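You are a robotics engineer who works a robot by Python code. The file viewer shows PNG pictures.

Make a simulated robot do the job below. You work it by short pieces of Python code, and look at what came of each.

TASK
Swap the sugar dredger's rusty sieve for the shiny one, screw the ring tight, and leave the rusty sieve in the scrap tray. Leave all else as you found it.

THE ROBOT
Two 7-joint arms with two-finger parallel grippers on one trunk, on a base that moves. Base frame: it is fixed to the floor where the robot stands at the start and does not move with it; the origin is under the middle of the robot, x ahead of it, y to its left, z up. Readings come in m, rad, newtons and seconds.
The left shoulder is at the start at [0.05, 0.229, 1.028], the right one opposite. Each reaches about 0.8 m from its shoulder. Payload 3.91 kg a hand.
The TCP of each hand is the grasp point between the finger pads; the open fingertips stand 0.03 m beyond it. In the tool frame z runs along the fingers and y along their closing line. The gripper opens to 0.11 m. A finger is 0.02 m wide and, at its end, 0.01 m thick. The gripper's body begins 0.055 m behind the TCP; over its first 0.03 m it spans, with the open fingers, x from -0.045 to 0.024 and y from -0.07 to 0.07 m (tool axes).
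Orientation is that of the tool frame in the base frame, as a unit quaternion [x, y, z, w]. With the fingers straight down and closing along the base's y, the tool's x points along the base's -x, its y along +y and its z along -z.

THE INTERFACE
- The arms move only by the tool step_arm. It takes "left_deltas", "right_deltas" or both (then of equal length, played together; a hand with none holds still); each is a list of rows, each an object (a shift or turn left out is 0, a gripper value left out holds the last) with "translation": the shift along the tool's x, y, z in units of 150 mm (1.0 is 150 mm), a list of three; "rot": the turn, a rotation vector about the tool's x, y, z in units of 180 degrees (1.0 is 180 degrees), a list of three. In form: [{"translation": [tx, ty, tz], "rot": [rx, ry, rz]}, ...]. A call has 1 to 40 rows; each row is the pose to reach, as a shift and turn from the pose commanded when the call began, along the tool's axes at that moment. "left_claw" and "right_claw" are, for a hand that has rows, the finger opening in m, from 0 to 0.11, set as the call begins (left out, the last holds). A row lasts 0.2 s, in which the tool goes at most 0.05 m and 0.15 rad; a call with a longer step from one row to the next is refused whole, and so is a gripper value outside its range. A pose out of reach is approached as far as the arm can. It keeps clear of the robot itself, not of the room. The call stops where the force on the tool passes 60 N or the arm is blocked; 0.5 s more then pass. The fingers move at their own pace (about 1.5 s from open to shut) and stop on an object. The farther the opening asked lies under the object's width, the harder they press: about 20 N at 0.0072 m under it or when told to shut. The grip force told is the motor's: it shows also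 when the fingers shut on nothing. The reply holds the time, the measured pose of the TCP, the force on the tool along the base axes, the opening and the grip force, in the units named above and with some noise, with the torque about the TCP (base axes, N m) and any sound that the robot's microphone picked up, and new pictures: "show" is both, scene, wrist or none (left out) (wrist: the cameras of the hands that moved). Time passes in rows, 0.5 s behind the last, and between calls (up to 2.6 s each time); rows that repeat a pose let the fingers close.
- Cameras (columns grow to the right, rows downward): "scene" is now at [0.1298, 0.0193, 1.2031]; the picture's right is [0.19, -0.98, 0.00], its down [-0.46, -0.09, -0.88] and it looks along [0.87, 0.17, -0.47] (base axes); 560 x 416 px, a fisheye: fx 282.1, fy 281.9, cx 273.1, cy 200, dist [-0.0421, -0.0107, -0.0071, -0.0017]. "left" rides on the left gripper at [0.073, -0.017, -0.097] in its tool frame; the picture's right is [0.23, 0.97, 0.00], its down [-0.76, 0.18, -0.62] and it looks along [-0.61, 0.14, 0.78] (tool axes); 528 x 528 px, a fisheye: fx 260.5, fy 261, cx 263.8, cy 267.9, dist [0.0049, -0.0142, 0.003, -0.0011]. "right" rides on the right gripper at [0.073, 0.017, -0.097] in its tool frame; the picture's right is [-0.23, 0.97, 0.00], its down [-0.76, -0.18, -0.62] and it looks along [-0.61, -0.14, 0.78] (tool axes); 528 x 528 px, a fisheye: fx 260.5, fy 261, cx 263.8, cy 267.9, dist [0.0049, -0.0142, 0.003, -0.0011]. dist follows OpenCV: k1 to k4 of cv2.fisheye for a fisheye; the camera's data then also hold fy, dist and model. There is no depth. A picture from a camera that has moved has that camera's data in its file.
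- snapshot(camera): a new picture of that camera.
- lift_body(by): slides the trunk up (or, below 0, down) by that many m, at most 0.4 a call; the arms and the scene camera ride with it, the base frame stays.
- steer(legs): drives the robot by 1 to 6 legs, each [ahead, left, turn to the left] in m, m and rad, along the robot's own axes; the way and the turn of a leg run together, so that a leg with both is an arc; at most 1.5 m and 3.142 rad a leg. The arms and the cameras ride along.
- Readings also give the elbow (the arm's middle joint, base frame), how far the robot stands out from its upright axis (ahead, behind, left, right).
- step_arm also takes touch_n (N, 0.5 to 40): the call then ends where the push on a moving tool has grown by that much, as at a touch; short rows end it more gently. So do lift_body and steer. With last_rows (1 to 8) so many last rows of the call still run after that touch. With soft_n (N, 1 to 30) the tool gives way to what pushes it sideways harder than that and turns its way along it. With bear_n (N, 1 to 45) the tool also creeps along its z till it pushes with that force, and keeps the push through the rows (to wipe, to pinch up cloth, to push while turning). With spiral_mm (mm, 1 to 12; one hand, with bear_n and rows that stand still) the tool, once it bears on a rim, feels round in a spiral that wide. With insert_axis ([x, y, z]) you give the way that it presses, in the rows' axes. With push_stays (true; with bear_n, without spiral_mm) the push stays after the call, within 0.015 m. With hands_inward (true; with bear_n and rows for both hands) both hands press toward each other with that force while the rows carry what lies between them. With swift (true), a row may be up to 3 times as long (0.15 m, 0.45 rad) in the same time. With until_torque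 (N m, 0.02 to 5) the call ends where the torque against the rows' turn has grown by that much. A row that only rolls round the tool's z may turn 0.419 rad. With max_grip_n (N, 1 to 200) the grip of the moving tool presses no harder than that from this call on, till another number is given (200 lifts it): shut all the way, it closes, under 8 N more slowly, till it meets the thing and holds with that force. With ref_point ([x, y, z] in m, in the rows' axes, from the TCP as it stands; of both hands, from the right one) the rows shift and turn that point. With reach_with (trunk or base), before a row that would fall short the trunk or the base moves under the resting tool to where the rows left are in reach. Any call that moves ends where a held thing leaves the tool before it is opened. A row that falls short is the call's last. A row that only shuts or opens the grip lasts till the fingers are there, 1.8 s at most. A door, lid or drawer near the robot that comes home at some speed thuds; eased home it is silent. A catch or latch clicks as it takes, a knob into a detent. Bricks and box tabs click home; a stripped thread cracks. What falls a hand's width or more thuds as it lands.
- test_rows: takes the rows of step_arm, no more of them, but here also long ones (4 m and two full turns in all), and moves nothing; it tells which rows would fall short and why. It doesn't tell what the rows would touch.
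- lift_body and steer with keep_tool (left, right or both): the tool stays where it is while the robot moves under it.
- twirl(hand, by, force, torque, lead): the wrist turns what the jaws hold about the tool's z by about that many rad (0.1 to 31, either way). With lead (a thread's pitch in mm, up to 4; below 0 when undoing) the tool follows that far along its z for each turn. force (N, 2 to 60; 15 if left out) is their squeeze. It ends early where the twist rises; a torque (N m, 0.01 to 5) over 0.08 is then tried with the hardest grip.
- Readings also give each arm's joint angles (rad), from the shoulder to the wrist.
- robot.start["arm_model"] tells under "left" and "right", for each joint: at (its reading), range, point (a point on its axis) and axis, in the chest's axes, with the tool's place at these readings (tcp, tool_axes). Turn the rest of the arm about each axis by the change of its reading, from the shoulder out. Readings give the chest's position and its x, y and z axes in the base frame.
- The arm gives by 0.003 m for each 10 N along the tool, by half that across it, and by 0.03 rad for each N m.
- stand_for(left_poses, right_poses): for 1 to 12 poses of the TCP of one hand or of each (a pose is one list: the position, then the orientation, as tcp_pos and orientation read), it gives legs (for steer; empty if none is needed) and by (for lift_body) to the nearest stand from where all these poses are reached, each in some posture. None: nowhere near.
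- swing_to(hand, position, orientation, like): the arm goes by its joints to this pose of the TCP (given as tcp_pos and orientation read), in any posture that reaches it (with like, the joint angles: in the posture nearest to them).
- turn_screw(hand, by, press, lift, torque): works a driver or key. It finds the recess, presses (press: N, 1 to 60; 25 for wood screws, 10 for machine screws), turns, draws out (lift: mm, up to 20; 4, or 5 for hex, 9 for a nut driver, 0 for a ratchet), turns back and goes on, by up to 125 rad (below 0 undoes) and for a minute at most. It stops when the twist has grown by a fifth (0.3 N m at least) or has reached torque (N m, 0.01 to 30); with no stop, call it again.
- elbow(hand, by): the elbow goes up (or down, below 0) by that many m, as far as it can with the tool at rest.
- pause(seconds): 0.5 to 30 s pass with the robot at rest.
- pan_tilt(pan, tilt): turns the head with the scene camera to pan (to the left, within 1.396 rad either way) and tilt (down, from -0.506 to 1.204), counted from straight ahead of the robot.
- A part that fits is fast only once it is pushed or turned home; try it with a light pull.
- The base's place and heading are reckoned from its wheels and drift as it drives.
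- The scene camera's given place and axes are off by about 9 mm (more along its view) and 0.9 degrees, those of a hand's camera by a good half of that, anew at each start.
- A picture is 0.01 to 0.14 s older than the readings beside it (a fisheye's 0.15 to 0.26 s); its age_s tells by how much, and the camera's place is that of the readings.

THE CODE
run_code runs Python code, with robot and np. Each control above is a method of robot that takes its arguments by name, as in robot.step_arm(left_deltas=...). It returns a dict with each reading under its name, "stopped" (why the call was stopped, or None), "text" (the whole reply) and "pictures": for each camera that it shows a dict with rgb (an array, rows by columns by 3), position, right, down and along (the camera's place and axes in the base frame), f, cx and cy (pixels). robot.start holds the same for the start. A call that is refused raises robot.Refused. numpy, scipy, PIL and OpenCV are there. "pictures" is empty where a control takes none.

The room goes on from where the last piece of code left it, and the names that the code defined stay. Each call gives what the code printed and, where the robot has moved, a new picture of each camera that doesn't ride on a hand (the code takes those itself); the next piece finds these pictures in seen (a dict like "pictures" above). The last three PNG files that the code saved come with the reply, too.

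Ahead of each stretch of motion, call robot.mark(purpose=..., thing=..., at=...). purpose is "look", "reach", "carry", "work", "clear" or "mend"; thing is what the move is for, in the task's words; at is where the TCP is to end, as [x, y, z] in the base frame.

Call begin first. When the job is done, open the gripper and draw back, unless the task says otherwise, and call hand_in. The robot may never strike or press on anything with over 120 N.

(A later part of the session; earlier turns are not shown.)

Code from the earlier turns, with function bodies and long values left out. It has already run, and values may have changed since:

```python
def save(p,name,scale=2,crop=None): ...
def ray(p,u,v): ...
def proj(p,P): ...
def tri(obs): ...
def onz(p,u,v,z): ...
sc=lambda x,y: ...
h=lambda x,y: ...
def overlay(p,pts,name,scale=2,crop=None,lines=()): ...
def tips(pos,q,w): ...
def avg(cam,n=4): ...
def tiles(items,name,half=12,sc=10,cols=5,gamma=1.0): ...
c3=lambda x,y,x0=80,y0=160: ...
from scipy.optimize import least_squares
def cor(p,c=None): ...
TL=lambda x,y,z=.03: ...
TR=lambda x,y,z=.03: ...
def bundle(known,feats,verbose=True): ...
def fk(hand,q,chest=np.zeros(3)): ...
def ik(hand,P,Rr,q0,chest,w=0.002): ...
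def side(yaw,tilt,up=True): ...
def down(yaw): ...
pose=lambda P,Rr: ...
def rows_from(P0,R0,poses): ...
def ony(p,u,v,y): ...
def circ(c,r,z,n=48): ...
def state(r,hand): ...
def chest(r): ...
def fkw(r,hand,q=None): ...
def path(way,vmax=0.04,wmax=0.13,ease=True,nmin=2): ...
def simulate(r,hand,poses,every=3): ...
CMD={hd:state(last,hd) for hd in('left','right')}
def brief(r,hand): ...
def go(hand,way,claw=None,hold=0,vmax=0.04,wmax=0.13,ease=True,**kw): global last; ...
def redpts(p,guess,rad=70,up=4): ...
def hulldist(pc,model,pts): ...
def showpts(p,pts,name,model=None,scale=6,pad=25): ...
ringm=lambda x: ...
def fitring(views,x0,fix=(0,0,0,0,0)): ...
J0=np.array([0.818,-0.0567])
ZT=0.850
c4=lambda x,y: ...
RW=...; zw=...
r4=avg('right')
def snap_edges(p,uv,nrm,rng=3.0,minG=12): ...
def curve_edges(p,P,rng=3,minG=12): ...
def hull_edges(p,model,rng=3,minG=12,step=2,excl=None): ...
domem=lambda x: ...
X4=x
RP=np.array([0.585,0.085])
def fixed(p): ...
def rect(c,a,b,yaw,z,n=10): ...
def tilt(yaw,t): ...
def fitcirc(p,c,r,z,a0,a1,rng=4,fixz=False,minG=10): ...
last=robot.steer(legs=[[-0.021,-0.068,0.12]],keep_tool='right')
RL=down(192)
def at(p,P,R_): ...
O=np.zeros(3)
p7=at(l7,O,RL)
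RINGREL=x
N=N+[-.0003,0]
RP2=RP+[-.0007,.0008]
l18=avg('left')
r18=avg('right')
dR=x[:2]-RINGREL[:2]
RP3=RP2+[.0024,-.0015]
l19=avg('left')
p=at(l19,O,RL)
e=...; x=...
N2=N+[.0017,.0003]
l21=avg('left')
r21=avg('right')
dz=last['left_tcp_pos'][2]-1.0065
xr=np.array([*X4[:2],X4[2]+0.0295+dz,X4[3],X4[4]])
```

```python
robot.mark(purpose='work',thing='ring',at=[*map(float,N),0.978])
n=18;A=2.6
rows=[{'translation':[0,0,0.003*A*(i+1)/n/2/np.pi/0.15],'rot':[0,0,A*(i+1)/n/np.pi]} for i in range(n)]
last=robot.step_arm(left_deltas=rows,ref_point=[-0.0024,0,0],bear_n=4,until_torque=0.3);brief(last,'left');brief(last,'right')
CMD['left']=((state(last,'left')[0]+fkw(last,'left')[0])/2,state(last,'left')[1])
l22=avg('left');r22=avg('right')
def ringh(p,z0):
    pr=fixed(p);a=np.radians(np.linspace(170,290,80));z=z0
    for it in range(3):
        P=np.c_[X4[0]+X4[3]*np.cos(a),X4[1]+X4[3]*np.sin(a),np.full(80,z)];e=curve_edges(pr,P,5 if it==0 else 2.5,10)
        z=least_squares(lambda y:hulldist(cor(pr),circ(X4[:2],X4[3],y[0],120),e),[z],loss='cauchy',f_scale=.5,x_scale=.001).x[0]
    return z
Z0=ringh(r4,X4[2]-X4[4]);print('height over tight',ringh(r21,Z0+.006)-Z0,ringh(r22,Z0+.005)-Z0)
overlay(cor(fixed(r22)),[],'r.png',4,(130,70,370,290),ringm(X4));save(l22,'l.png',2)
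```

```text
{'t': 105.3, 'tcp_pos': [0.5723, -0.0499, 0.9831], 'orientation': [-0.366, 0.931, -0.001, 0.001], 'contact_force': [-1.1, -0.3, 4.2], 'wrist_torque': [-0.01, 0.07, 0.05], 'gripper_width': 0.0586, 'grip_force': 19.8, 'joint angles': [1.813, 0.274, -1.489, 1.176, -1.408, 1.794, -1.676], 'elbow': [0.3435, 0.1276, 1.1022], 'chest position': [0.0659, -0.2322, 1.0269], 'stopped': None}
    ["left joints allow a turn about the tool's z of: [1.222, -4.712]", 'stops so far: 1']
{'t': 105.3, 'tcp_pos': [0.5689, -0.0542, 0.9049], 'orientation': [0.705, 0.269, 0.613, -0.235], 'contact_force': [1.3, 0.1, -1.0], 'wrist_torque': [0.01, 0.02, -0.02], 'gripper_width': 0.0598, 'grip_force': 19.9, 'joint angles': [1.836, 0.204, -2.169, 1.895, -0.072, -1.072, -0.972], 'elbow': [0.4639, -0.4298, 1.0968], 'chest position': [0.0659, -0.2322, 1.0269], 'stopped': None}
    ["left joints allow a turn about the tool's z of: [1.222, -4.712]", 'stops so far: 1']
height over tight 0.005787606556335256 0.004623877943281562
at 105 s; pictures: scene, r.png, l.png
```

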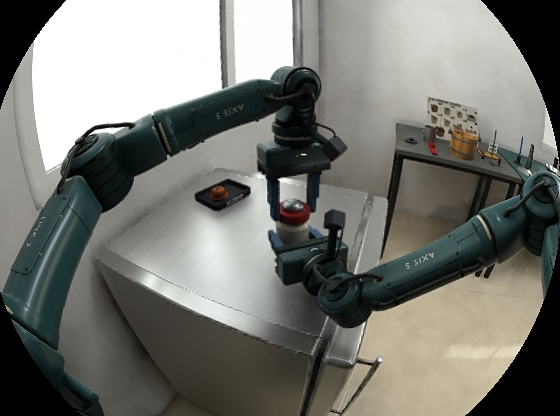

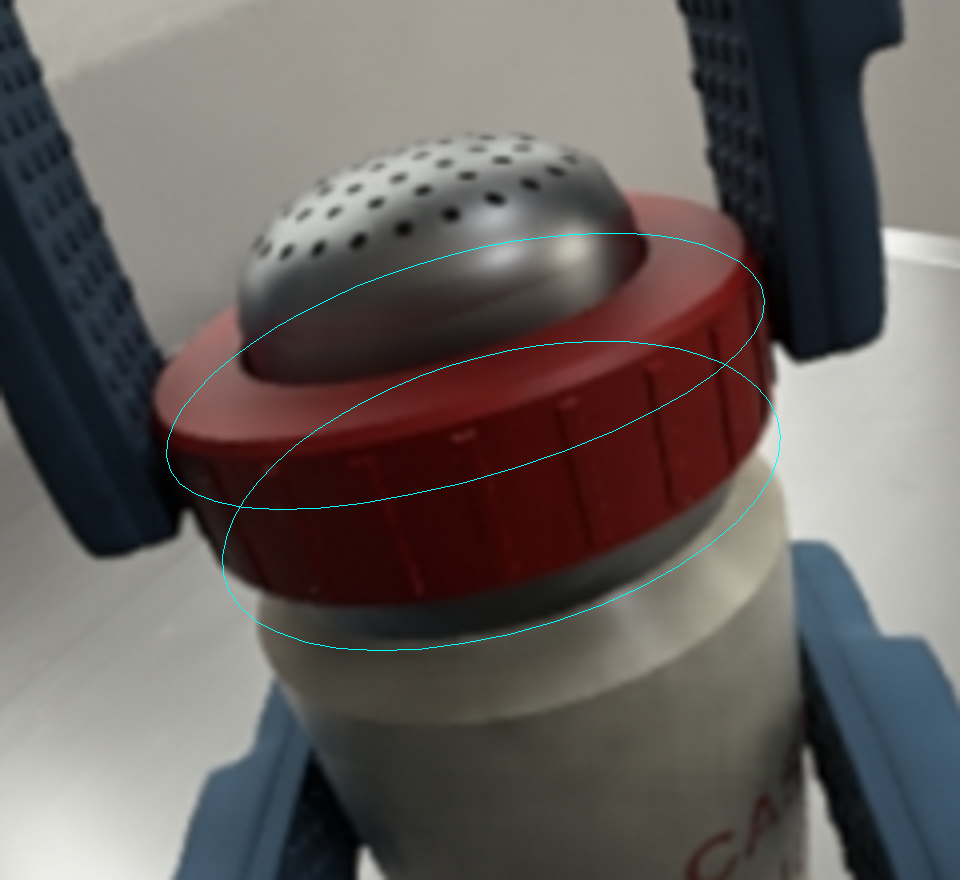

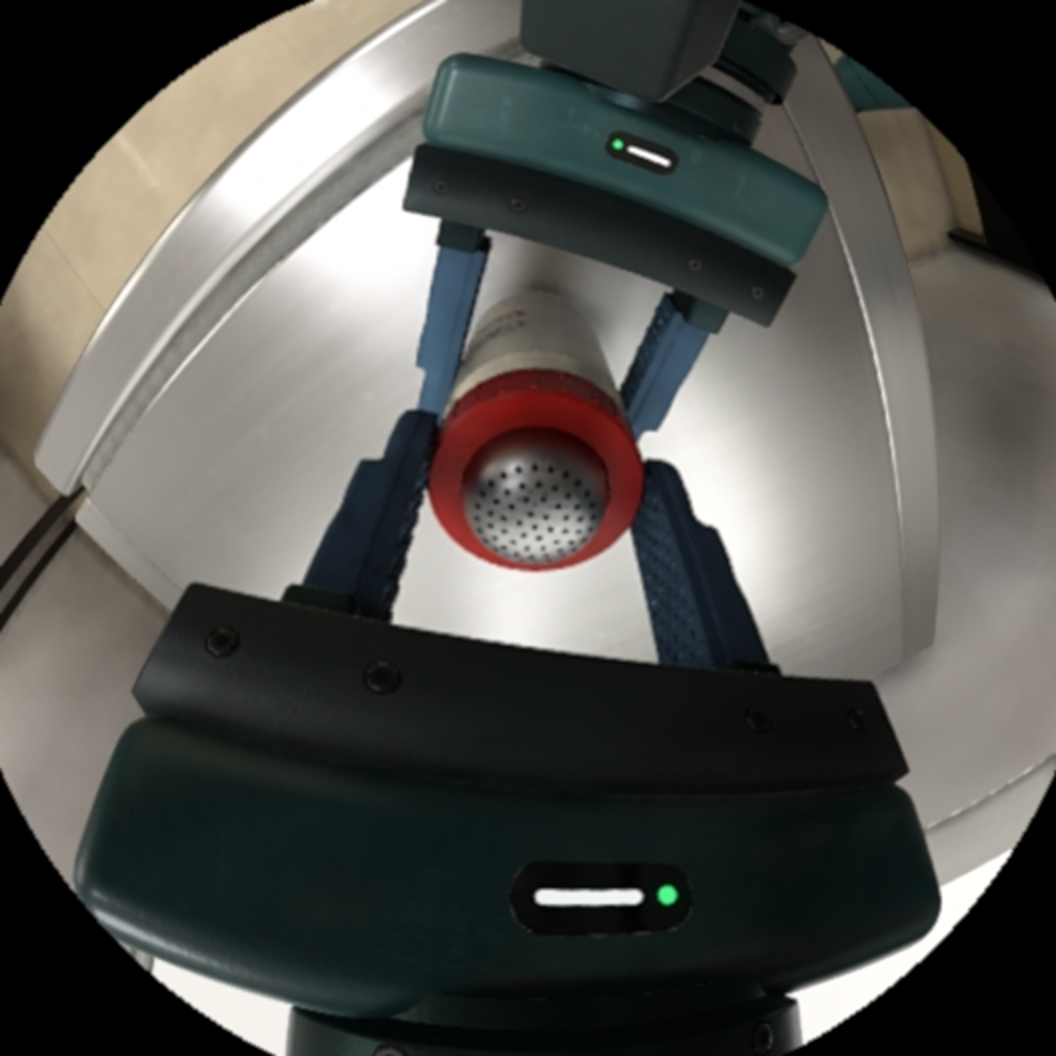

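```python
robot.mark(purpose='work',thing='ring',at=[0.5745,-0.0482,0.977])
go('left',[],claw=0.068,hold=1)
zc=(last['left_tcp_pos'][2]+fkw(last,'left')[0][2])/2;dzz=float(np.clip(zc-0.9815,0,0.002));print(zc,dzz)
ang=np.r_[0.12,0.12+np.linspace(0,2.48,8)[1:]]
rows=[{'translation':[-0.0026/0.15,0,dzz/0.15],'rot':[0,0,float(-a/np.pi)]} for a in ang]
last=robot.step_arm(left_deltas=rows);brief(last,'left')
if not last['stopped']:
    last=robot.twirl(hand='left',by=14.0,force=20,torque=0.6,lead=3)
    print(last['text'])
CMD['left']=((state(last,'left')[0]+fkw(last,'left')[0])/2,state(last,'left')[1])
l23=avg('left');r23=avg('right')
print('height over tight',ringh(r23,Z0+.0005)-Z0)
overlay(cor(fixed(r23)),[],'r.png',4,(130,70,370,330),ringm(X4));save(l23,'l.png',2)
```

```text
{'t': 106.2, 'tcp_pos': [0.5724, -0.0498, 0.9831], 'orientation': [-0.366, 0.931, -0.001, 0.001], 'contact_force': [0.0, 0.7, -0.2], 'wrist_torque': [-0.01, 0.01, 0.03], 'gripper_width': 0.0678, 'grip_force': 0.0, 'joint angles': [1.813, 0.274, -1.489, 1.176, -1.408, 1.794, -1.676], 'elbow': [0.3435, 0.1276, 1.1022], 'chest position': [0.0662, -0.2322, 1.0268], 'stopped': None}
    ['left_mean force: [-0.24, 0.01, 0.36]', 'right_mean force: [0.49, -0.44, -0.37]', "left joints allow a turn about the tool's z of: [1.222, -4.712]", 'stops so far: 1']
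0.9820085495894135 0.0005085495894134873
{'t': 108.3, 'tcp_pos': [0.5758, -0.0462, 0.9789], 'orientation': [0.994, 0.105, -0.001, 0.001], 'contact_force': [-0.1, 0.0, 0.2], 'wrist_torque': [0.0, -0.01, -0.02], 'gripper_width': 0.0678, 'grip_force': 0.0, 'joint angles': [1.887, 0.276, -1.625, 1.168, -1.3, 1.719, 0.901], 'elbow': [0.3353, 0.1259, 1.1181], 'chest position': [0.0662, -0.2322, 1.0264], 'stopped': None}
    ["left joints allow a turn about the tool's z of: [3.84, -2.094]", 'stops so far: 1']
t: 135.4
left_tcp_pos: [0.5763, -0.0484, 0.9737]
left_orientation: [0.948, -0.318, -0.004, -0.001]
left_contact_force: [0.4, -0.3, 0.3]
left_mean force: [0.36, 1.16, 0.43]
left_wrist_torque: [0.02, 0.0, 0.0]
left_gripper_width: 0.0752
left_grip_force: 0.1
left_joint angles: [1.77, 0.267, -1.438, 1.162, -1.463, 1.824, 0.061]
left_elbow: [0.3459, 0.1247, 1.0895]
right_tcp_pos: [0.5703, -0.0542, 0.906]
right_orientation: [0.706, 0.271, 0.611, -0.235]
right_contact_force: [-0.3, -0.7, -0.8]
right_mean force: [-0.85, -1.05, -0.14]
right_wrist_torque: [-0.08, 0.07, -0.02]
right_gripper_width: 0.0585
right_grip_force: 18.1
right_joint angles: [1.84, 0.204, -2.169, 1.899, -0.066, -1.068, -0.976]
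right_elbow: [0.463, -0.4288, 1.0966]
trunk travel left (down, up): [-0.247, 0.256]
robot x, y, heading: [0.0653, -0.2361, 0.215]
stands out: [0.625, 0.295, 0.359, 0.338]
chest position: [0.0661, -0.2322, 1.0265]
chest axes: [[0.9775, 0.2108, 0.0001], [-0.2108, 0.9775, 0.0], [-0.0001, 0.0, 1.0]]
head pan, tilt: [0.188, 0.492]
stops so far: 1
fingers rolled: 10.036
strokes: 6
stopped: it turns too hard, or the strokes slip, at about 0.51 N m
height over tight 0.002318698416420739
at 135 s; pictures: scene, r.png, l.png
```

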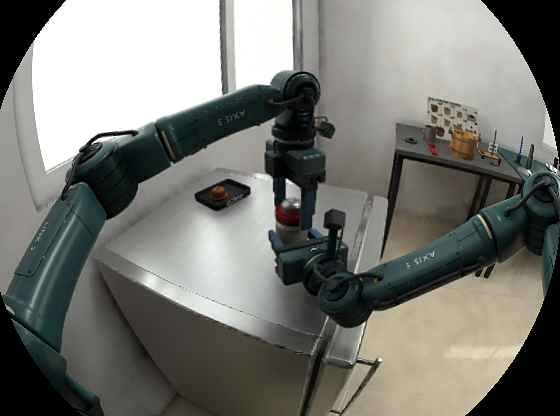

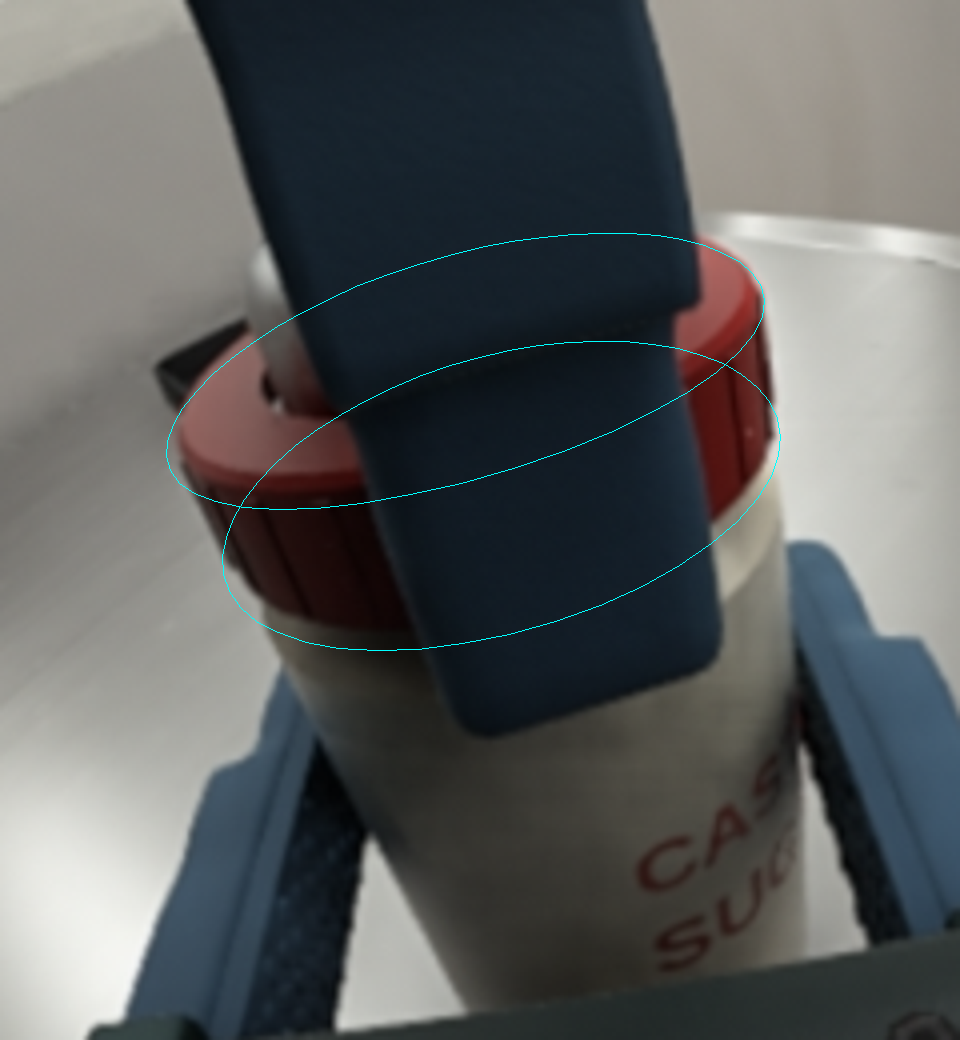

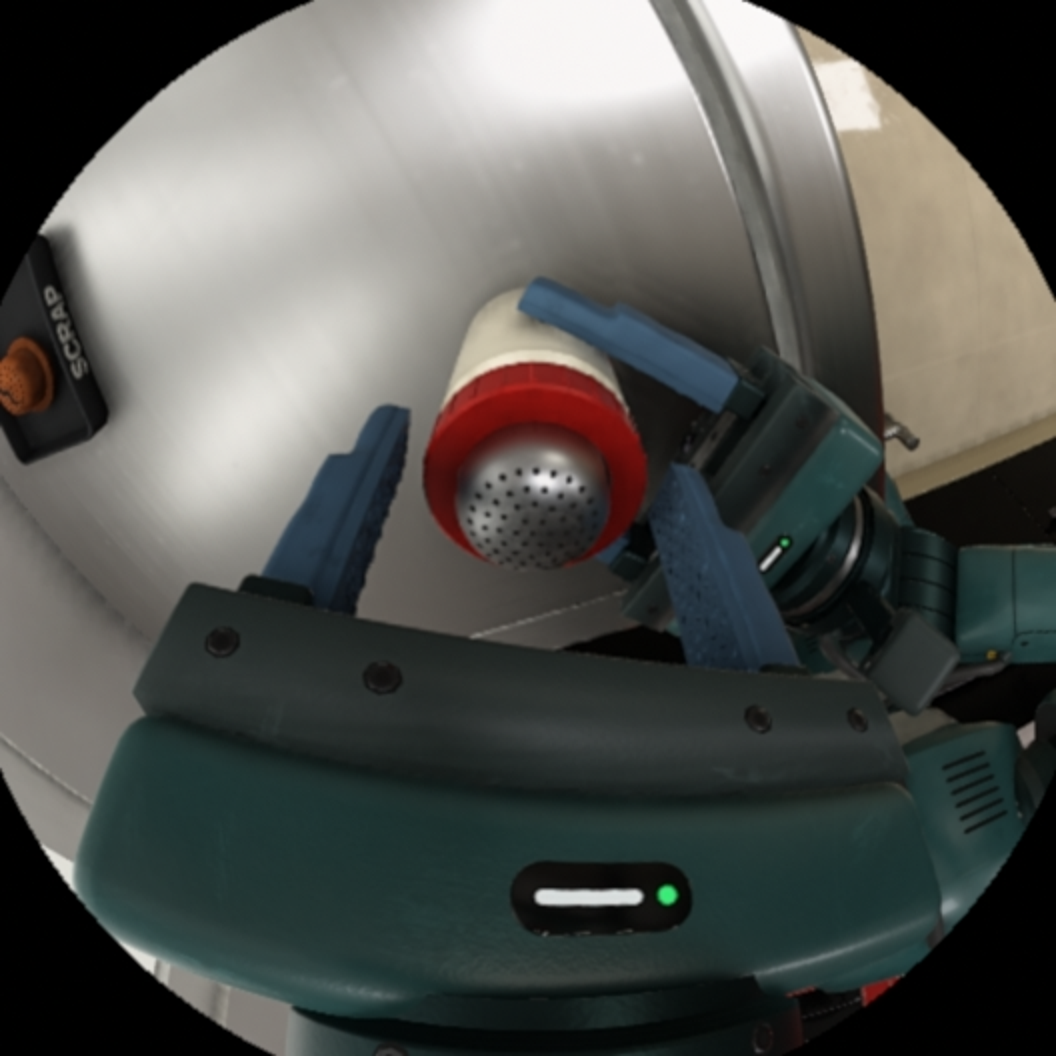

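```python
r23=avg('right',8)
def arc(c,r,z,a0,a1,n=40):
    a=np.radians(np.linspace(a0,a1,n));return np.c_[c[0]+r*np.cos(a),c[1]+r*np.sin(a),np.full(n,z)]
def gam(p,g=.7):
    q=dict(p);q['rgb']=(255*(p['rgb']/255.)**g).astype(np.uint8);return q
for nm,p,x0 in(('a',r4,X4),('b',r23,X4+[.002,.002,0.0005,0,0])):
    pr=fixed(p);x=x0.copy()
    for it in range(3):
        e=hull_edges(pr,np.vstack(ringm(x)),3,excl=domem(x));e=e[(e[:,0]<222)&(e[:,1]>163)|(e[:,0]>311)]
        x,er=fitring([(pr,e)],x,(0,0,0,1,1))
    z=x[2]-x[4]-.0065
    for it in range(3):
        es=np.vstack([curve_edges(pr,arc(x,.0298,z,180,212),3,3),curve_edges(pr,arc(x,.0298,z,278,295),3,3)])
        z=least_squares(lambda y:hulldist(cor(pr),circ(x,.0298,y[0],120),es),[z],loss='cauchy',f_scale=.5,x_scale=.001).x[0]
    print(nm,x,er,'ring bottom over shoulder edge',x[2]-x[4]-z,len(es))
    showpts(gam(pr),np.vstack([e,es]),nm+'.png',ringm(x)+[arc(x,.0298,z,150,310)],5,25)
```

```text
a [ 0.5752 -0.0491  0.9593  0.0295  0.0144] 0.5396571733858783 ring bottom over shoulder edge 0.008365082137923974 66
b [ 0.5772 -0.0475  0.9595  0.0295  0.0144] 0.5087509054097816 ring bottom over shoulder edge 0.007962421609211567 58
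at 135 s; pictures: a.png, b.png
```

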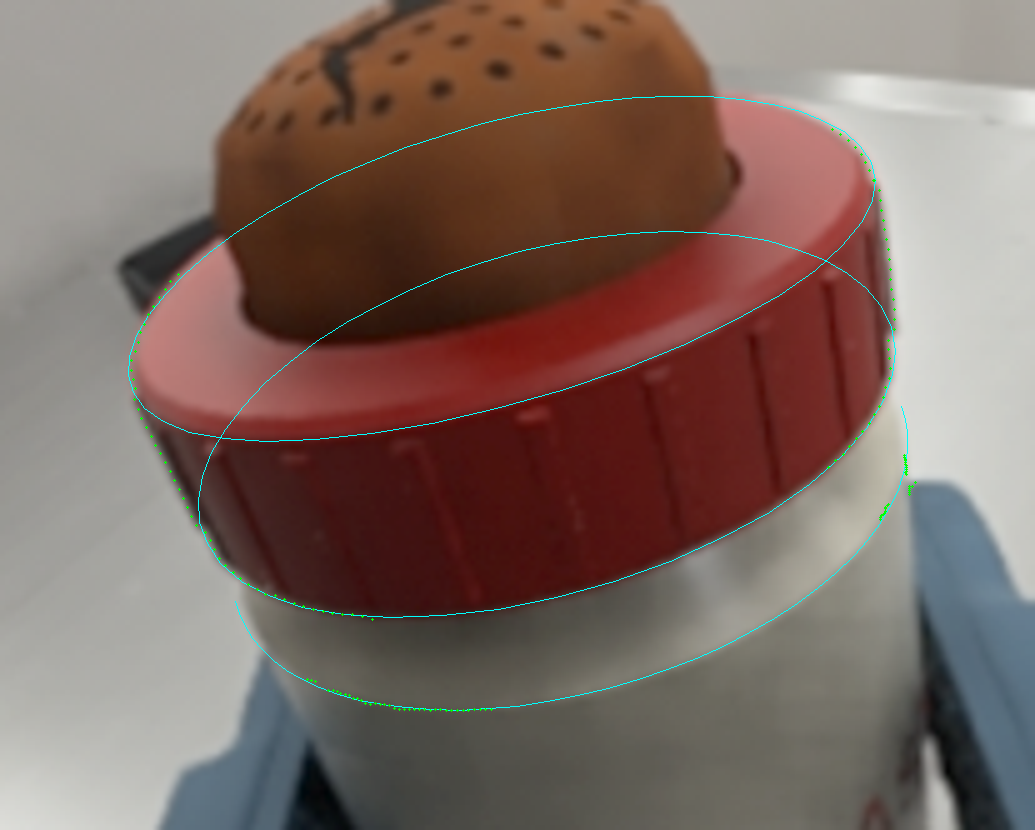

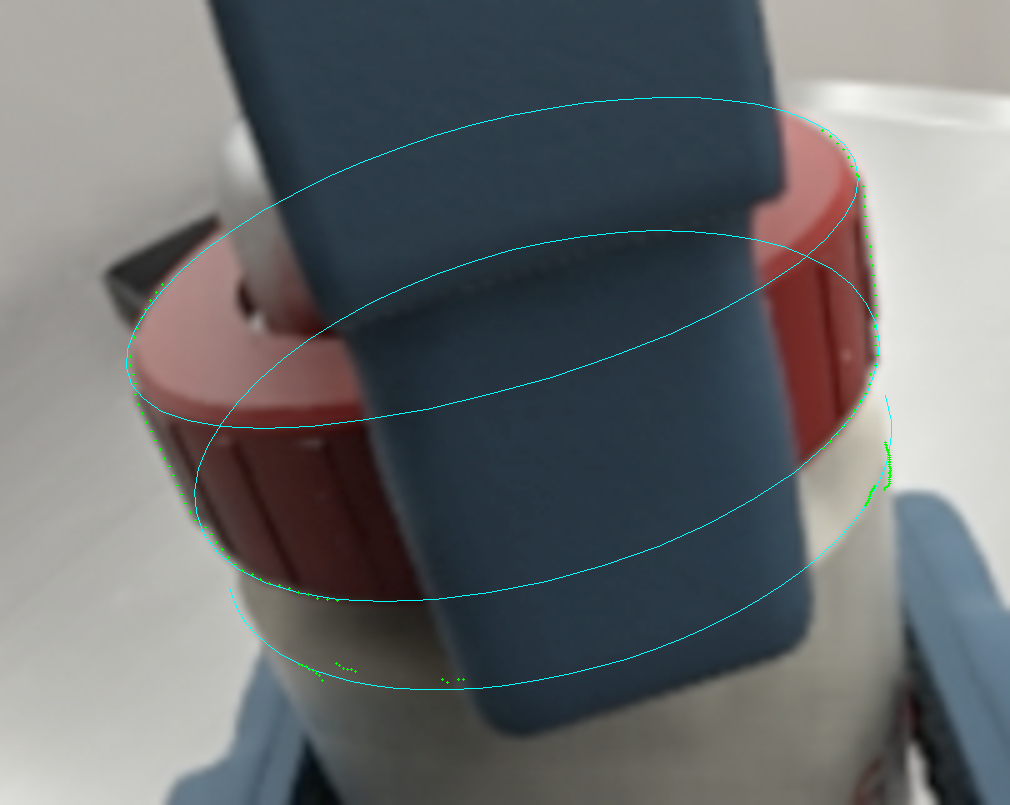

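```python
P0,R0=CMD['left']
robot.mark(purpose='clear',thing='ring',at=[0.52,0.05,1.07])
go('left',[(P0+[0,0,.04],R0),(P0+[-.004,.008,.07],R0),([0.52,0.05,1.07],R0)],vmax=0.028)
CMD['right']=((state(last,'right')[0]+fkw(last,'right')[0])/2,state(last,'right')[1])
Pr,Rr=CMD['right'];GB=np.r_[J0-0.010*zw[:2],0.9055];up=np.array([0,0,1.])
way=[(Pr+0.04*(GB-Pr)+0.018*up,RW),(Pr+0.93*(GB-Pr)+0.018*up,RW),(GB+0.006*up,RW)]
t=robot.test_rows(right_deltas=rows_from(Pr,Rr,way+[(GB-0.004*up,RW)]))['text'];print(t)
if t.startswith('every'):
    robot.mark(purpose='carry',thing='sugar dredger',at=list(map(float,GB)))
    go('right',way,vmax=0.028)
    go('right',[(GB-0.005*up,RW)],vmax=0.002,ease=False,touch_n=3)
r24=avg('right');s24=avg('scene')
m=[circ(J0,.030,ZT+.002),circ(J0,.030,0.937),circ(J0,.0295,0.945),circ(J0,.0295,0.9595)]
overlay(cor(r24),[],'r.png',2,None,m);overlay(cor(s24),[],'s.png',6,(280,140,420,250),m)
```

```text
{'t': 137.5, 'tcp_pos': [0.5189, 0.0524, 1.0693], 'orientation': [0.948, -0.318, -0.003, -0.001], 'contact_force': [0.4, 0.1, 0.1], 'wrist_torque': [-0.03, 0.01, 0.02], 'gripper_width': 0.0752, 'grip_force': 0.1, 'joint angles': [2.136, 0.531, -1.726, 1.281, -1.14, 1.845, -0.087], 'elbow': [0.2644, 0.1872, 1.1711], 'chest position': [0.0662, -0.2323, 1.0264], 'stopped': None}
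    ["left joints allow a turn about the tool's z of: [2.967, -3.316]", 'stops so far: 1']
every row is in reach
{'t': 140.2, 'tcp_pos': [0.8108, -0.0638, 0.9118], 'orientation': [0.705, 0.27, 0.612, -0.235], 'contact_force': [-1.1, 0.2, -2.3], 'wrist_torque': [-0.03, 0.01, 0.0], 'gripper_width': 0.0585, 'grip_force': 17.8, 'joint angles': [1.553, 0.126, -1.929, 0.82, -0.494, -0.194, -0.808], 'elbow': [0.4686, -0.4008, 1.0182], 'chest position': [0.0663, -0.2321, 1.0266], 'stopped': None}
    ["right joints allow a turn about the tool's z of: [6.109, -2.967]", 'stops so far: 1']
{'t': 141.8, 'tcp_pos': [0.8102, -0.0636, 0.9044], 'orientation': [0.705, 0.27, 0.612, -0.234], 'contact_force': [-0.4, 0.2, 0.3], 'wrist_torque': [-0.04, 0.02, -0.02], 'gripper_width': 0.0585, 'grip_force': 18.3, 'joint angles': [1.536, 0.127, -1.911, 0.819, -0.517, -0.194, -0.808], 'elbow': [0.4714, -0.4018, 1.0089], 'chest position': [0.0661, -0.2322, 1.0266], 'stopped': "stopped in row 6 (right hand): the force on the tool changed by as much as was asked; the commanded pose now lies on the row's line, as far along as the tool got"}
    ["right joints allow a turn about the tool's z of: [6.109, -2.967]", 'stops so far: 1', "stopped in row 6 (right hand): the force on the tool changed by as much as was asked; the commanded pose now lies on the row's line, as far along as the tool got"]
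at 142 s; pictures: scene, r.png, s.png
```

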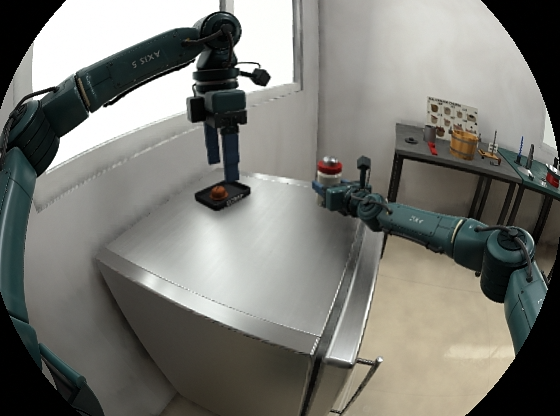

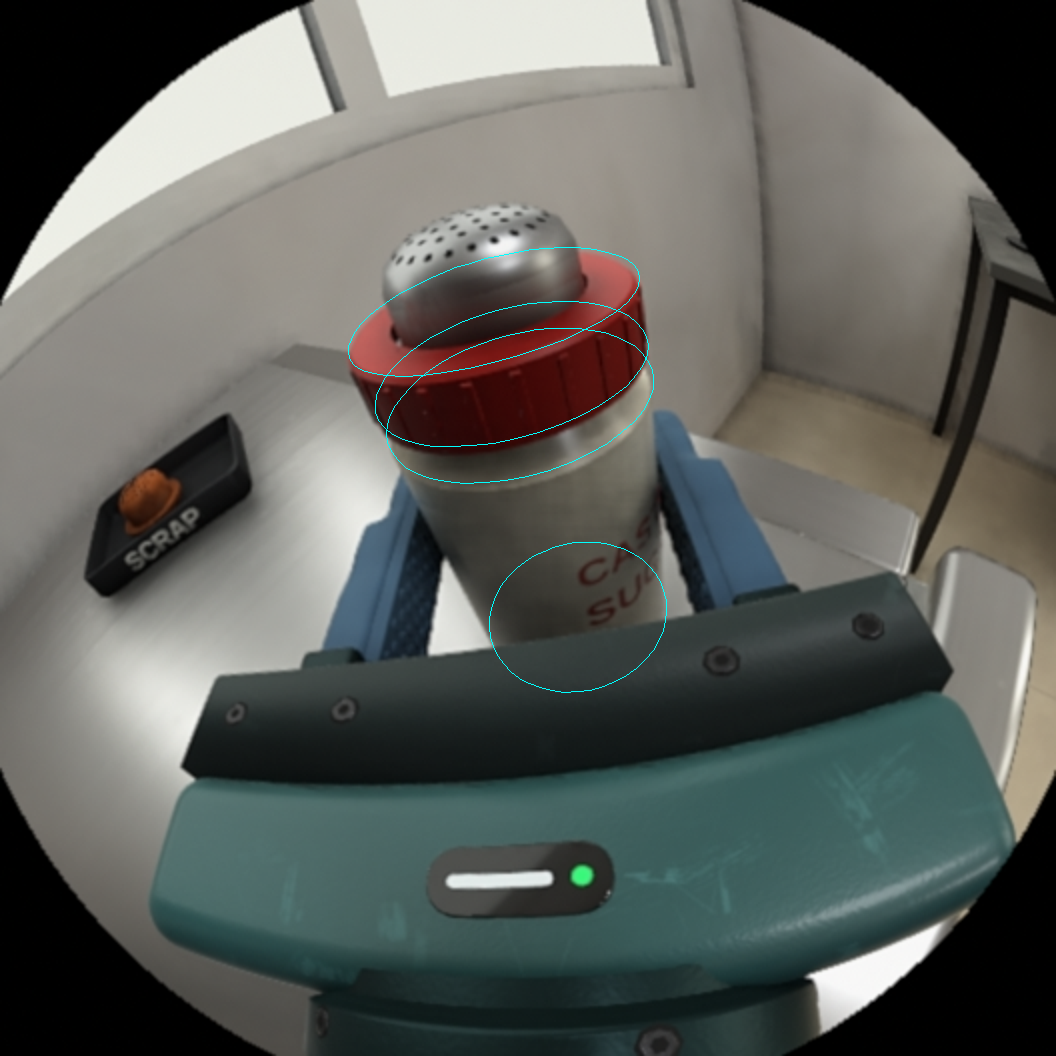

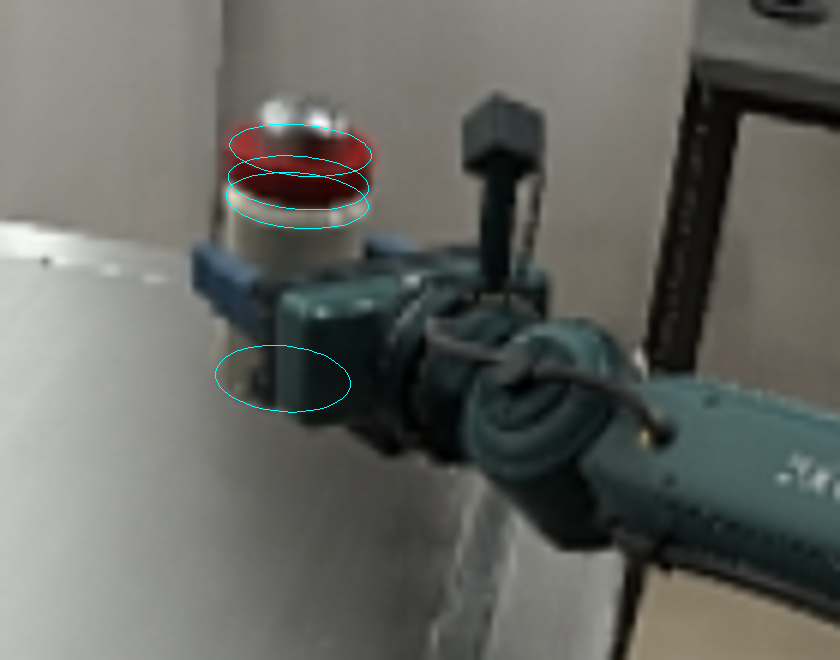

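```python
Pr,Rr=CMD['right'];E=Pr-0.16*zw+0.06*up
robot.mark(purpose='clear',thing='sugar dredger',at=list(map(float,E)))
go('right',[],claw=0.095,hold=1)
go('right',[(Pr-0.065*zw+0.008*up,RW),(E,RW)],vmax=0.028)
r25=avg('right',6);s25=avg('scene')
x=np.array([*J0,.9595,.0295,.0144])
for it in range(3): x,e=fitring([(r25,hull_edges(r25,np.vstack(ringm(x)),3.5,excl=domem(x)))],x,(0,0,1,1,1))
print(x,e)
save(r25,'r.png',2);save(s25,'s.png',4,(150,130,420,300))
a=np.hstack([r4['rgb'][90:270,160:340],r24['rgb'][90:270,160:340]]);save(a,'c.png',4)
```

```text
{'t': 142.5, 'tcp_pos': [0.8095, -0.0641, 0.9057], 'orientation': [0.705, 0.27, 0.612, -0.235], 'contact_force': [-0.3, 0.2, -0.3], 'wrist_torque': [-0.01, -0.01, 0.0], 'gripper_width': 0.0945, 'grip_force': 0.1, 'joint angles': [1.536, 0.126, -1.915, 0.817, -0.513, -0.195, -0.81], 'elbow': [0.4705, -0.3996, 1.0138], 'chest position': [0.0661, -0.2322, 1.0266], 'stopped': None}
    ['left_mean force: [-0.34, -0.11, -0.29]', 'right_mean force: [0.12, -0.16, -0.46]', "right joints allow a turn about the tool's z of: [6.109, -2.967]", 'stops so far: 1']
{'t': 144.5, 'tcp_pos': [0.6916, -0.1711, 0.9874], 'orientation': [0.707, 0.27, 0.611, -0.233], 'contact_force': [-0.8, -0.4, 0.2], 'wrist_torque': [0.02, 0.02, 0.01], 'gripper_width': 0.0945, 'grip_force': 0.1, 'joint angles': [2.0, 0.595, -2.182, 1.775, -0.131, -0.536, -1.005], 'elbow': [0.439, -0.5509, 1.1273], 'chest position': [0.0661, -0.2322, 1.0266], 'stopped': None}
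    ["right joints allow a turn about the tool's z of: [6.283, -2.443]", 'stops so far: 1']
[ 0.8162 -0.0587  0.9595  0.0295  0.0144] 0.23091091114550016
at 145 s; pictures: scene, r.png, s.png, c.png
```

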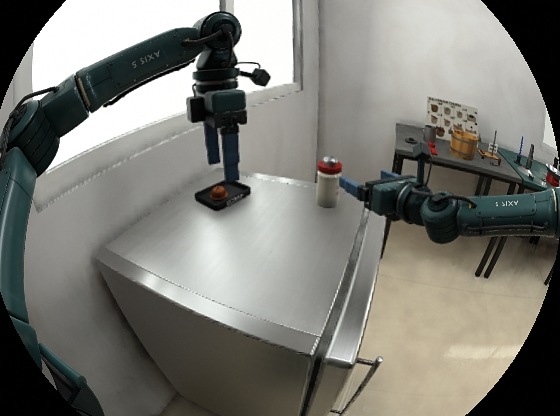

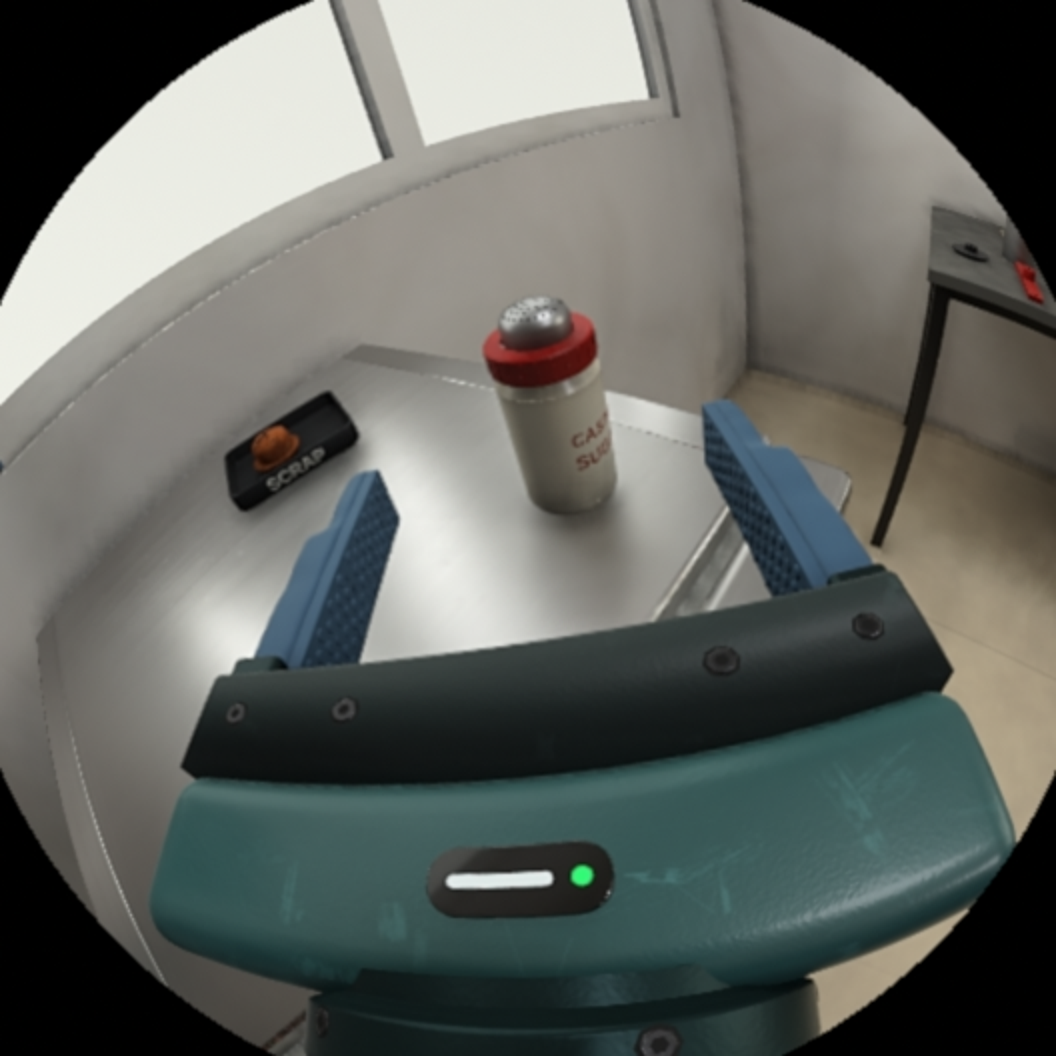

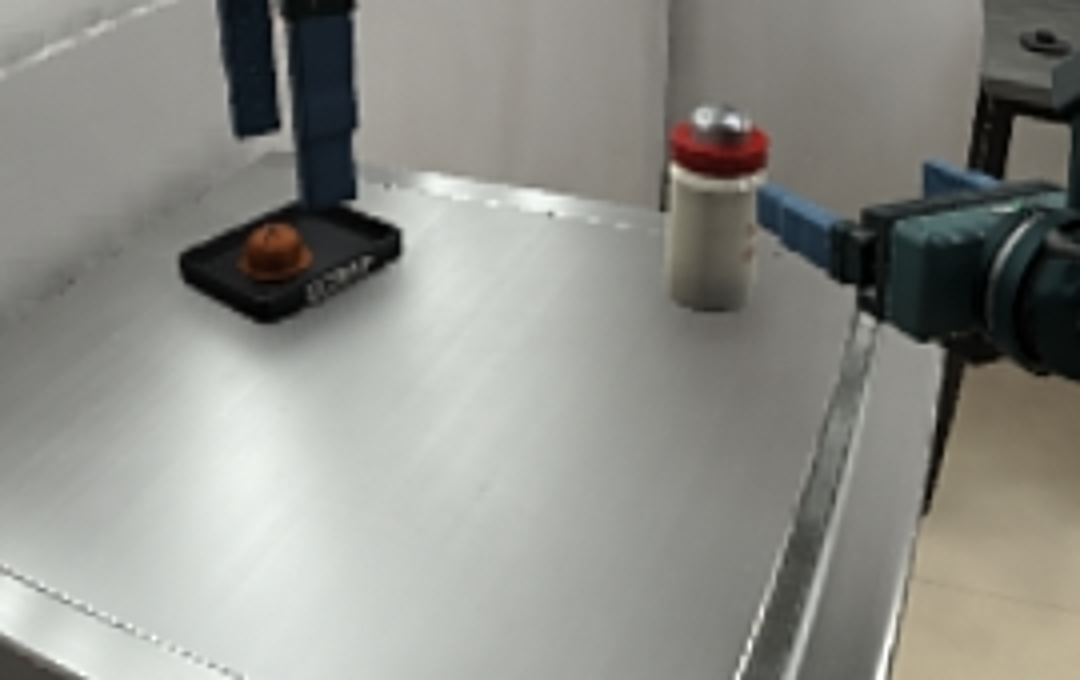

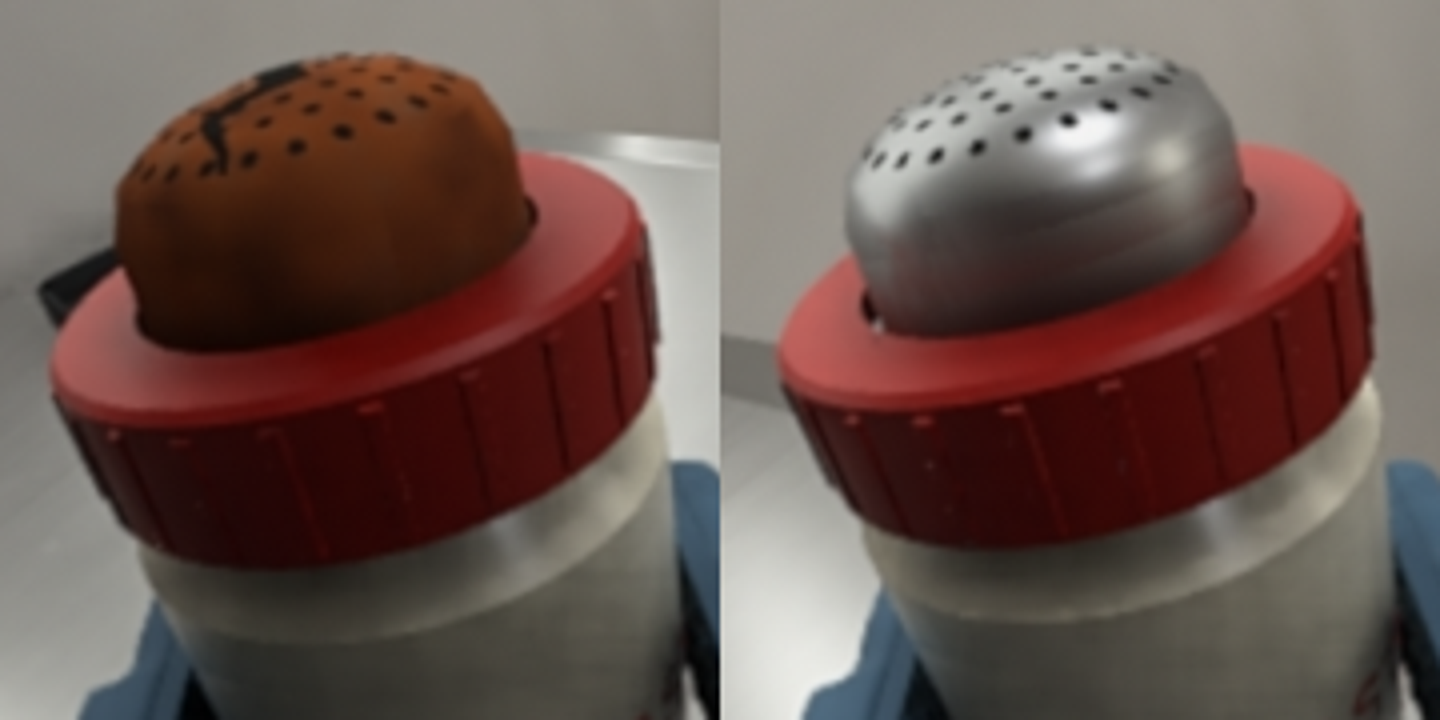

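Request:
hand_in()

```text
Handed in.
```

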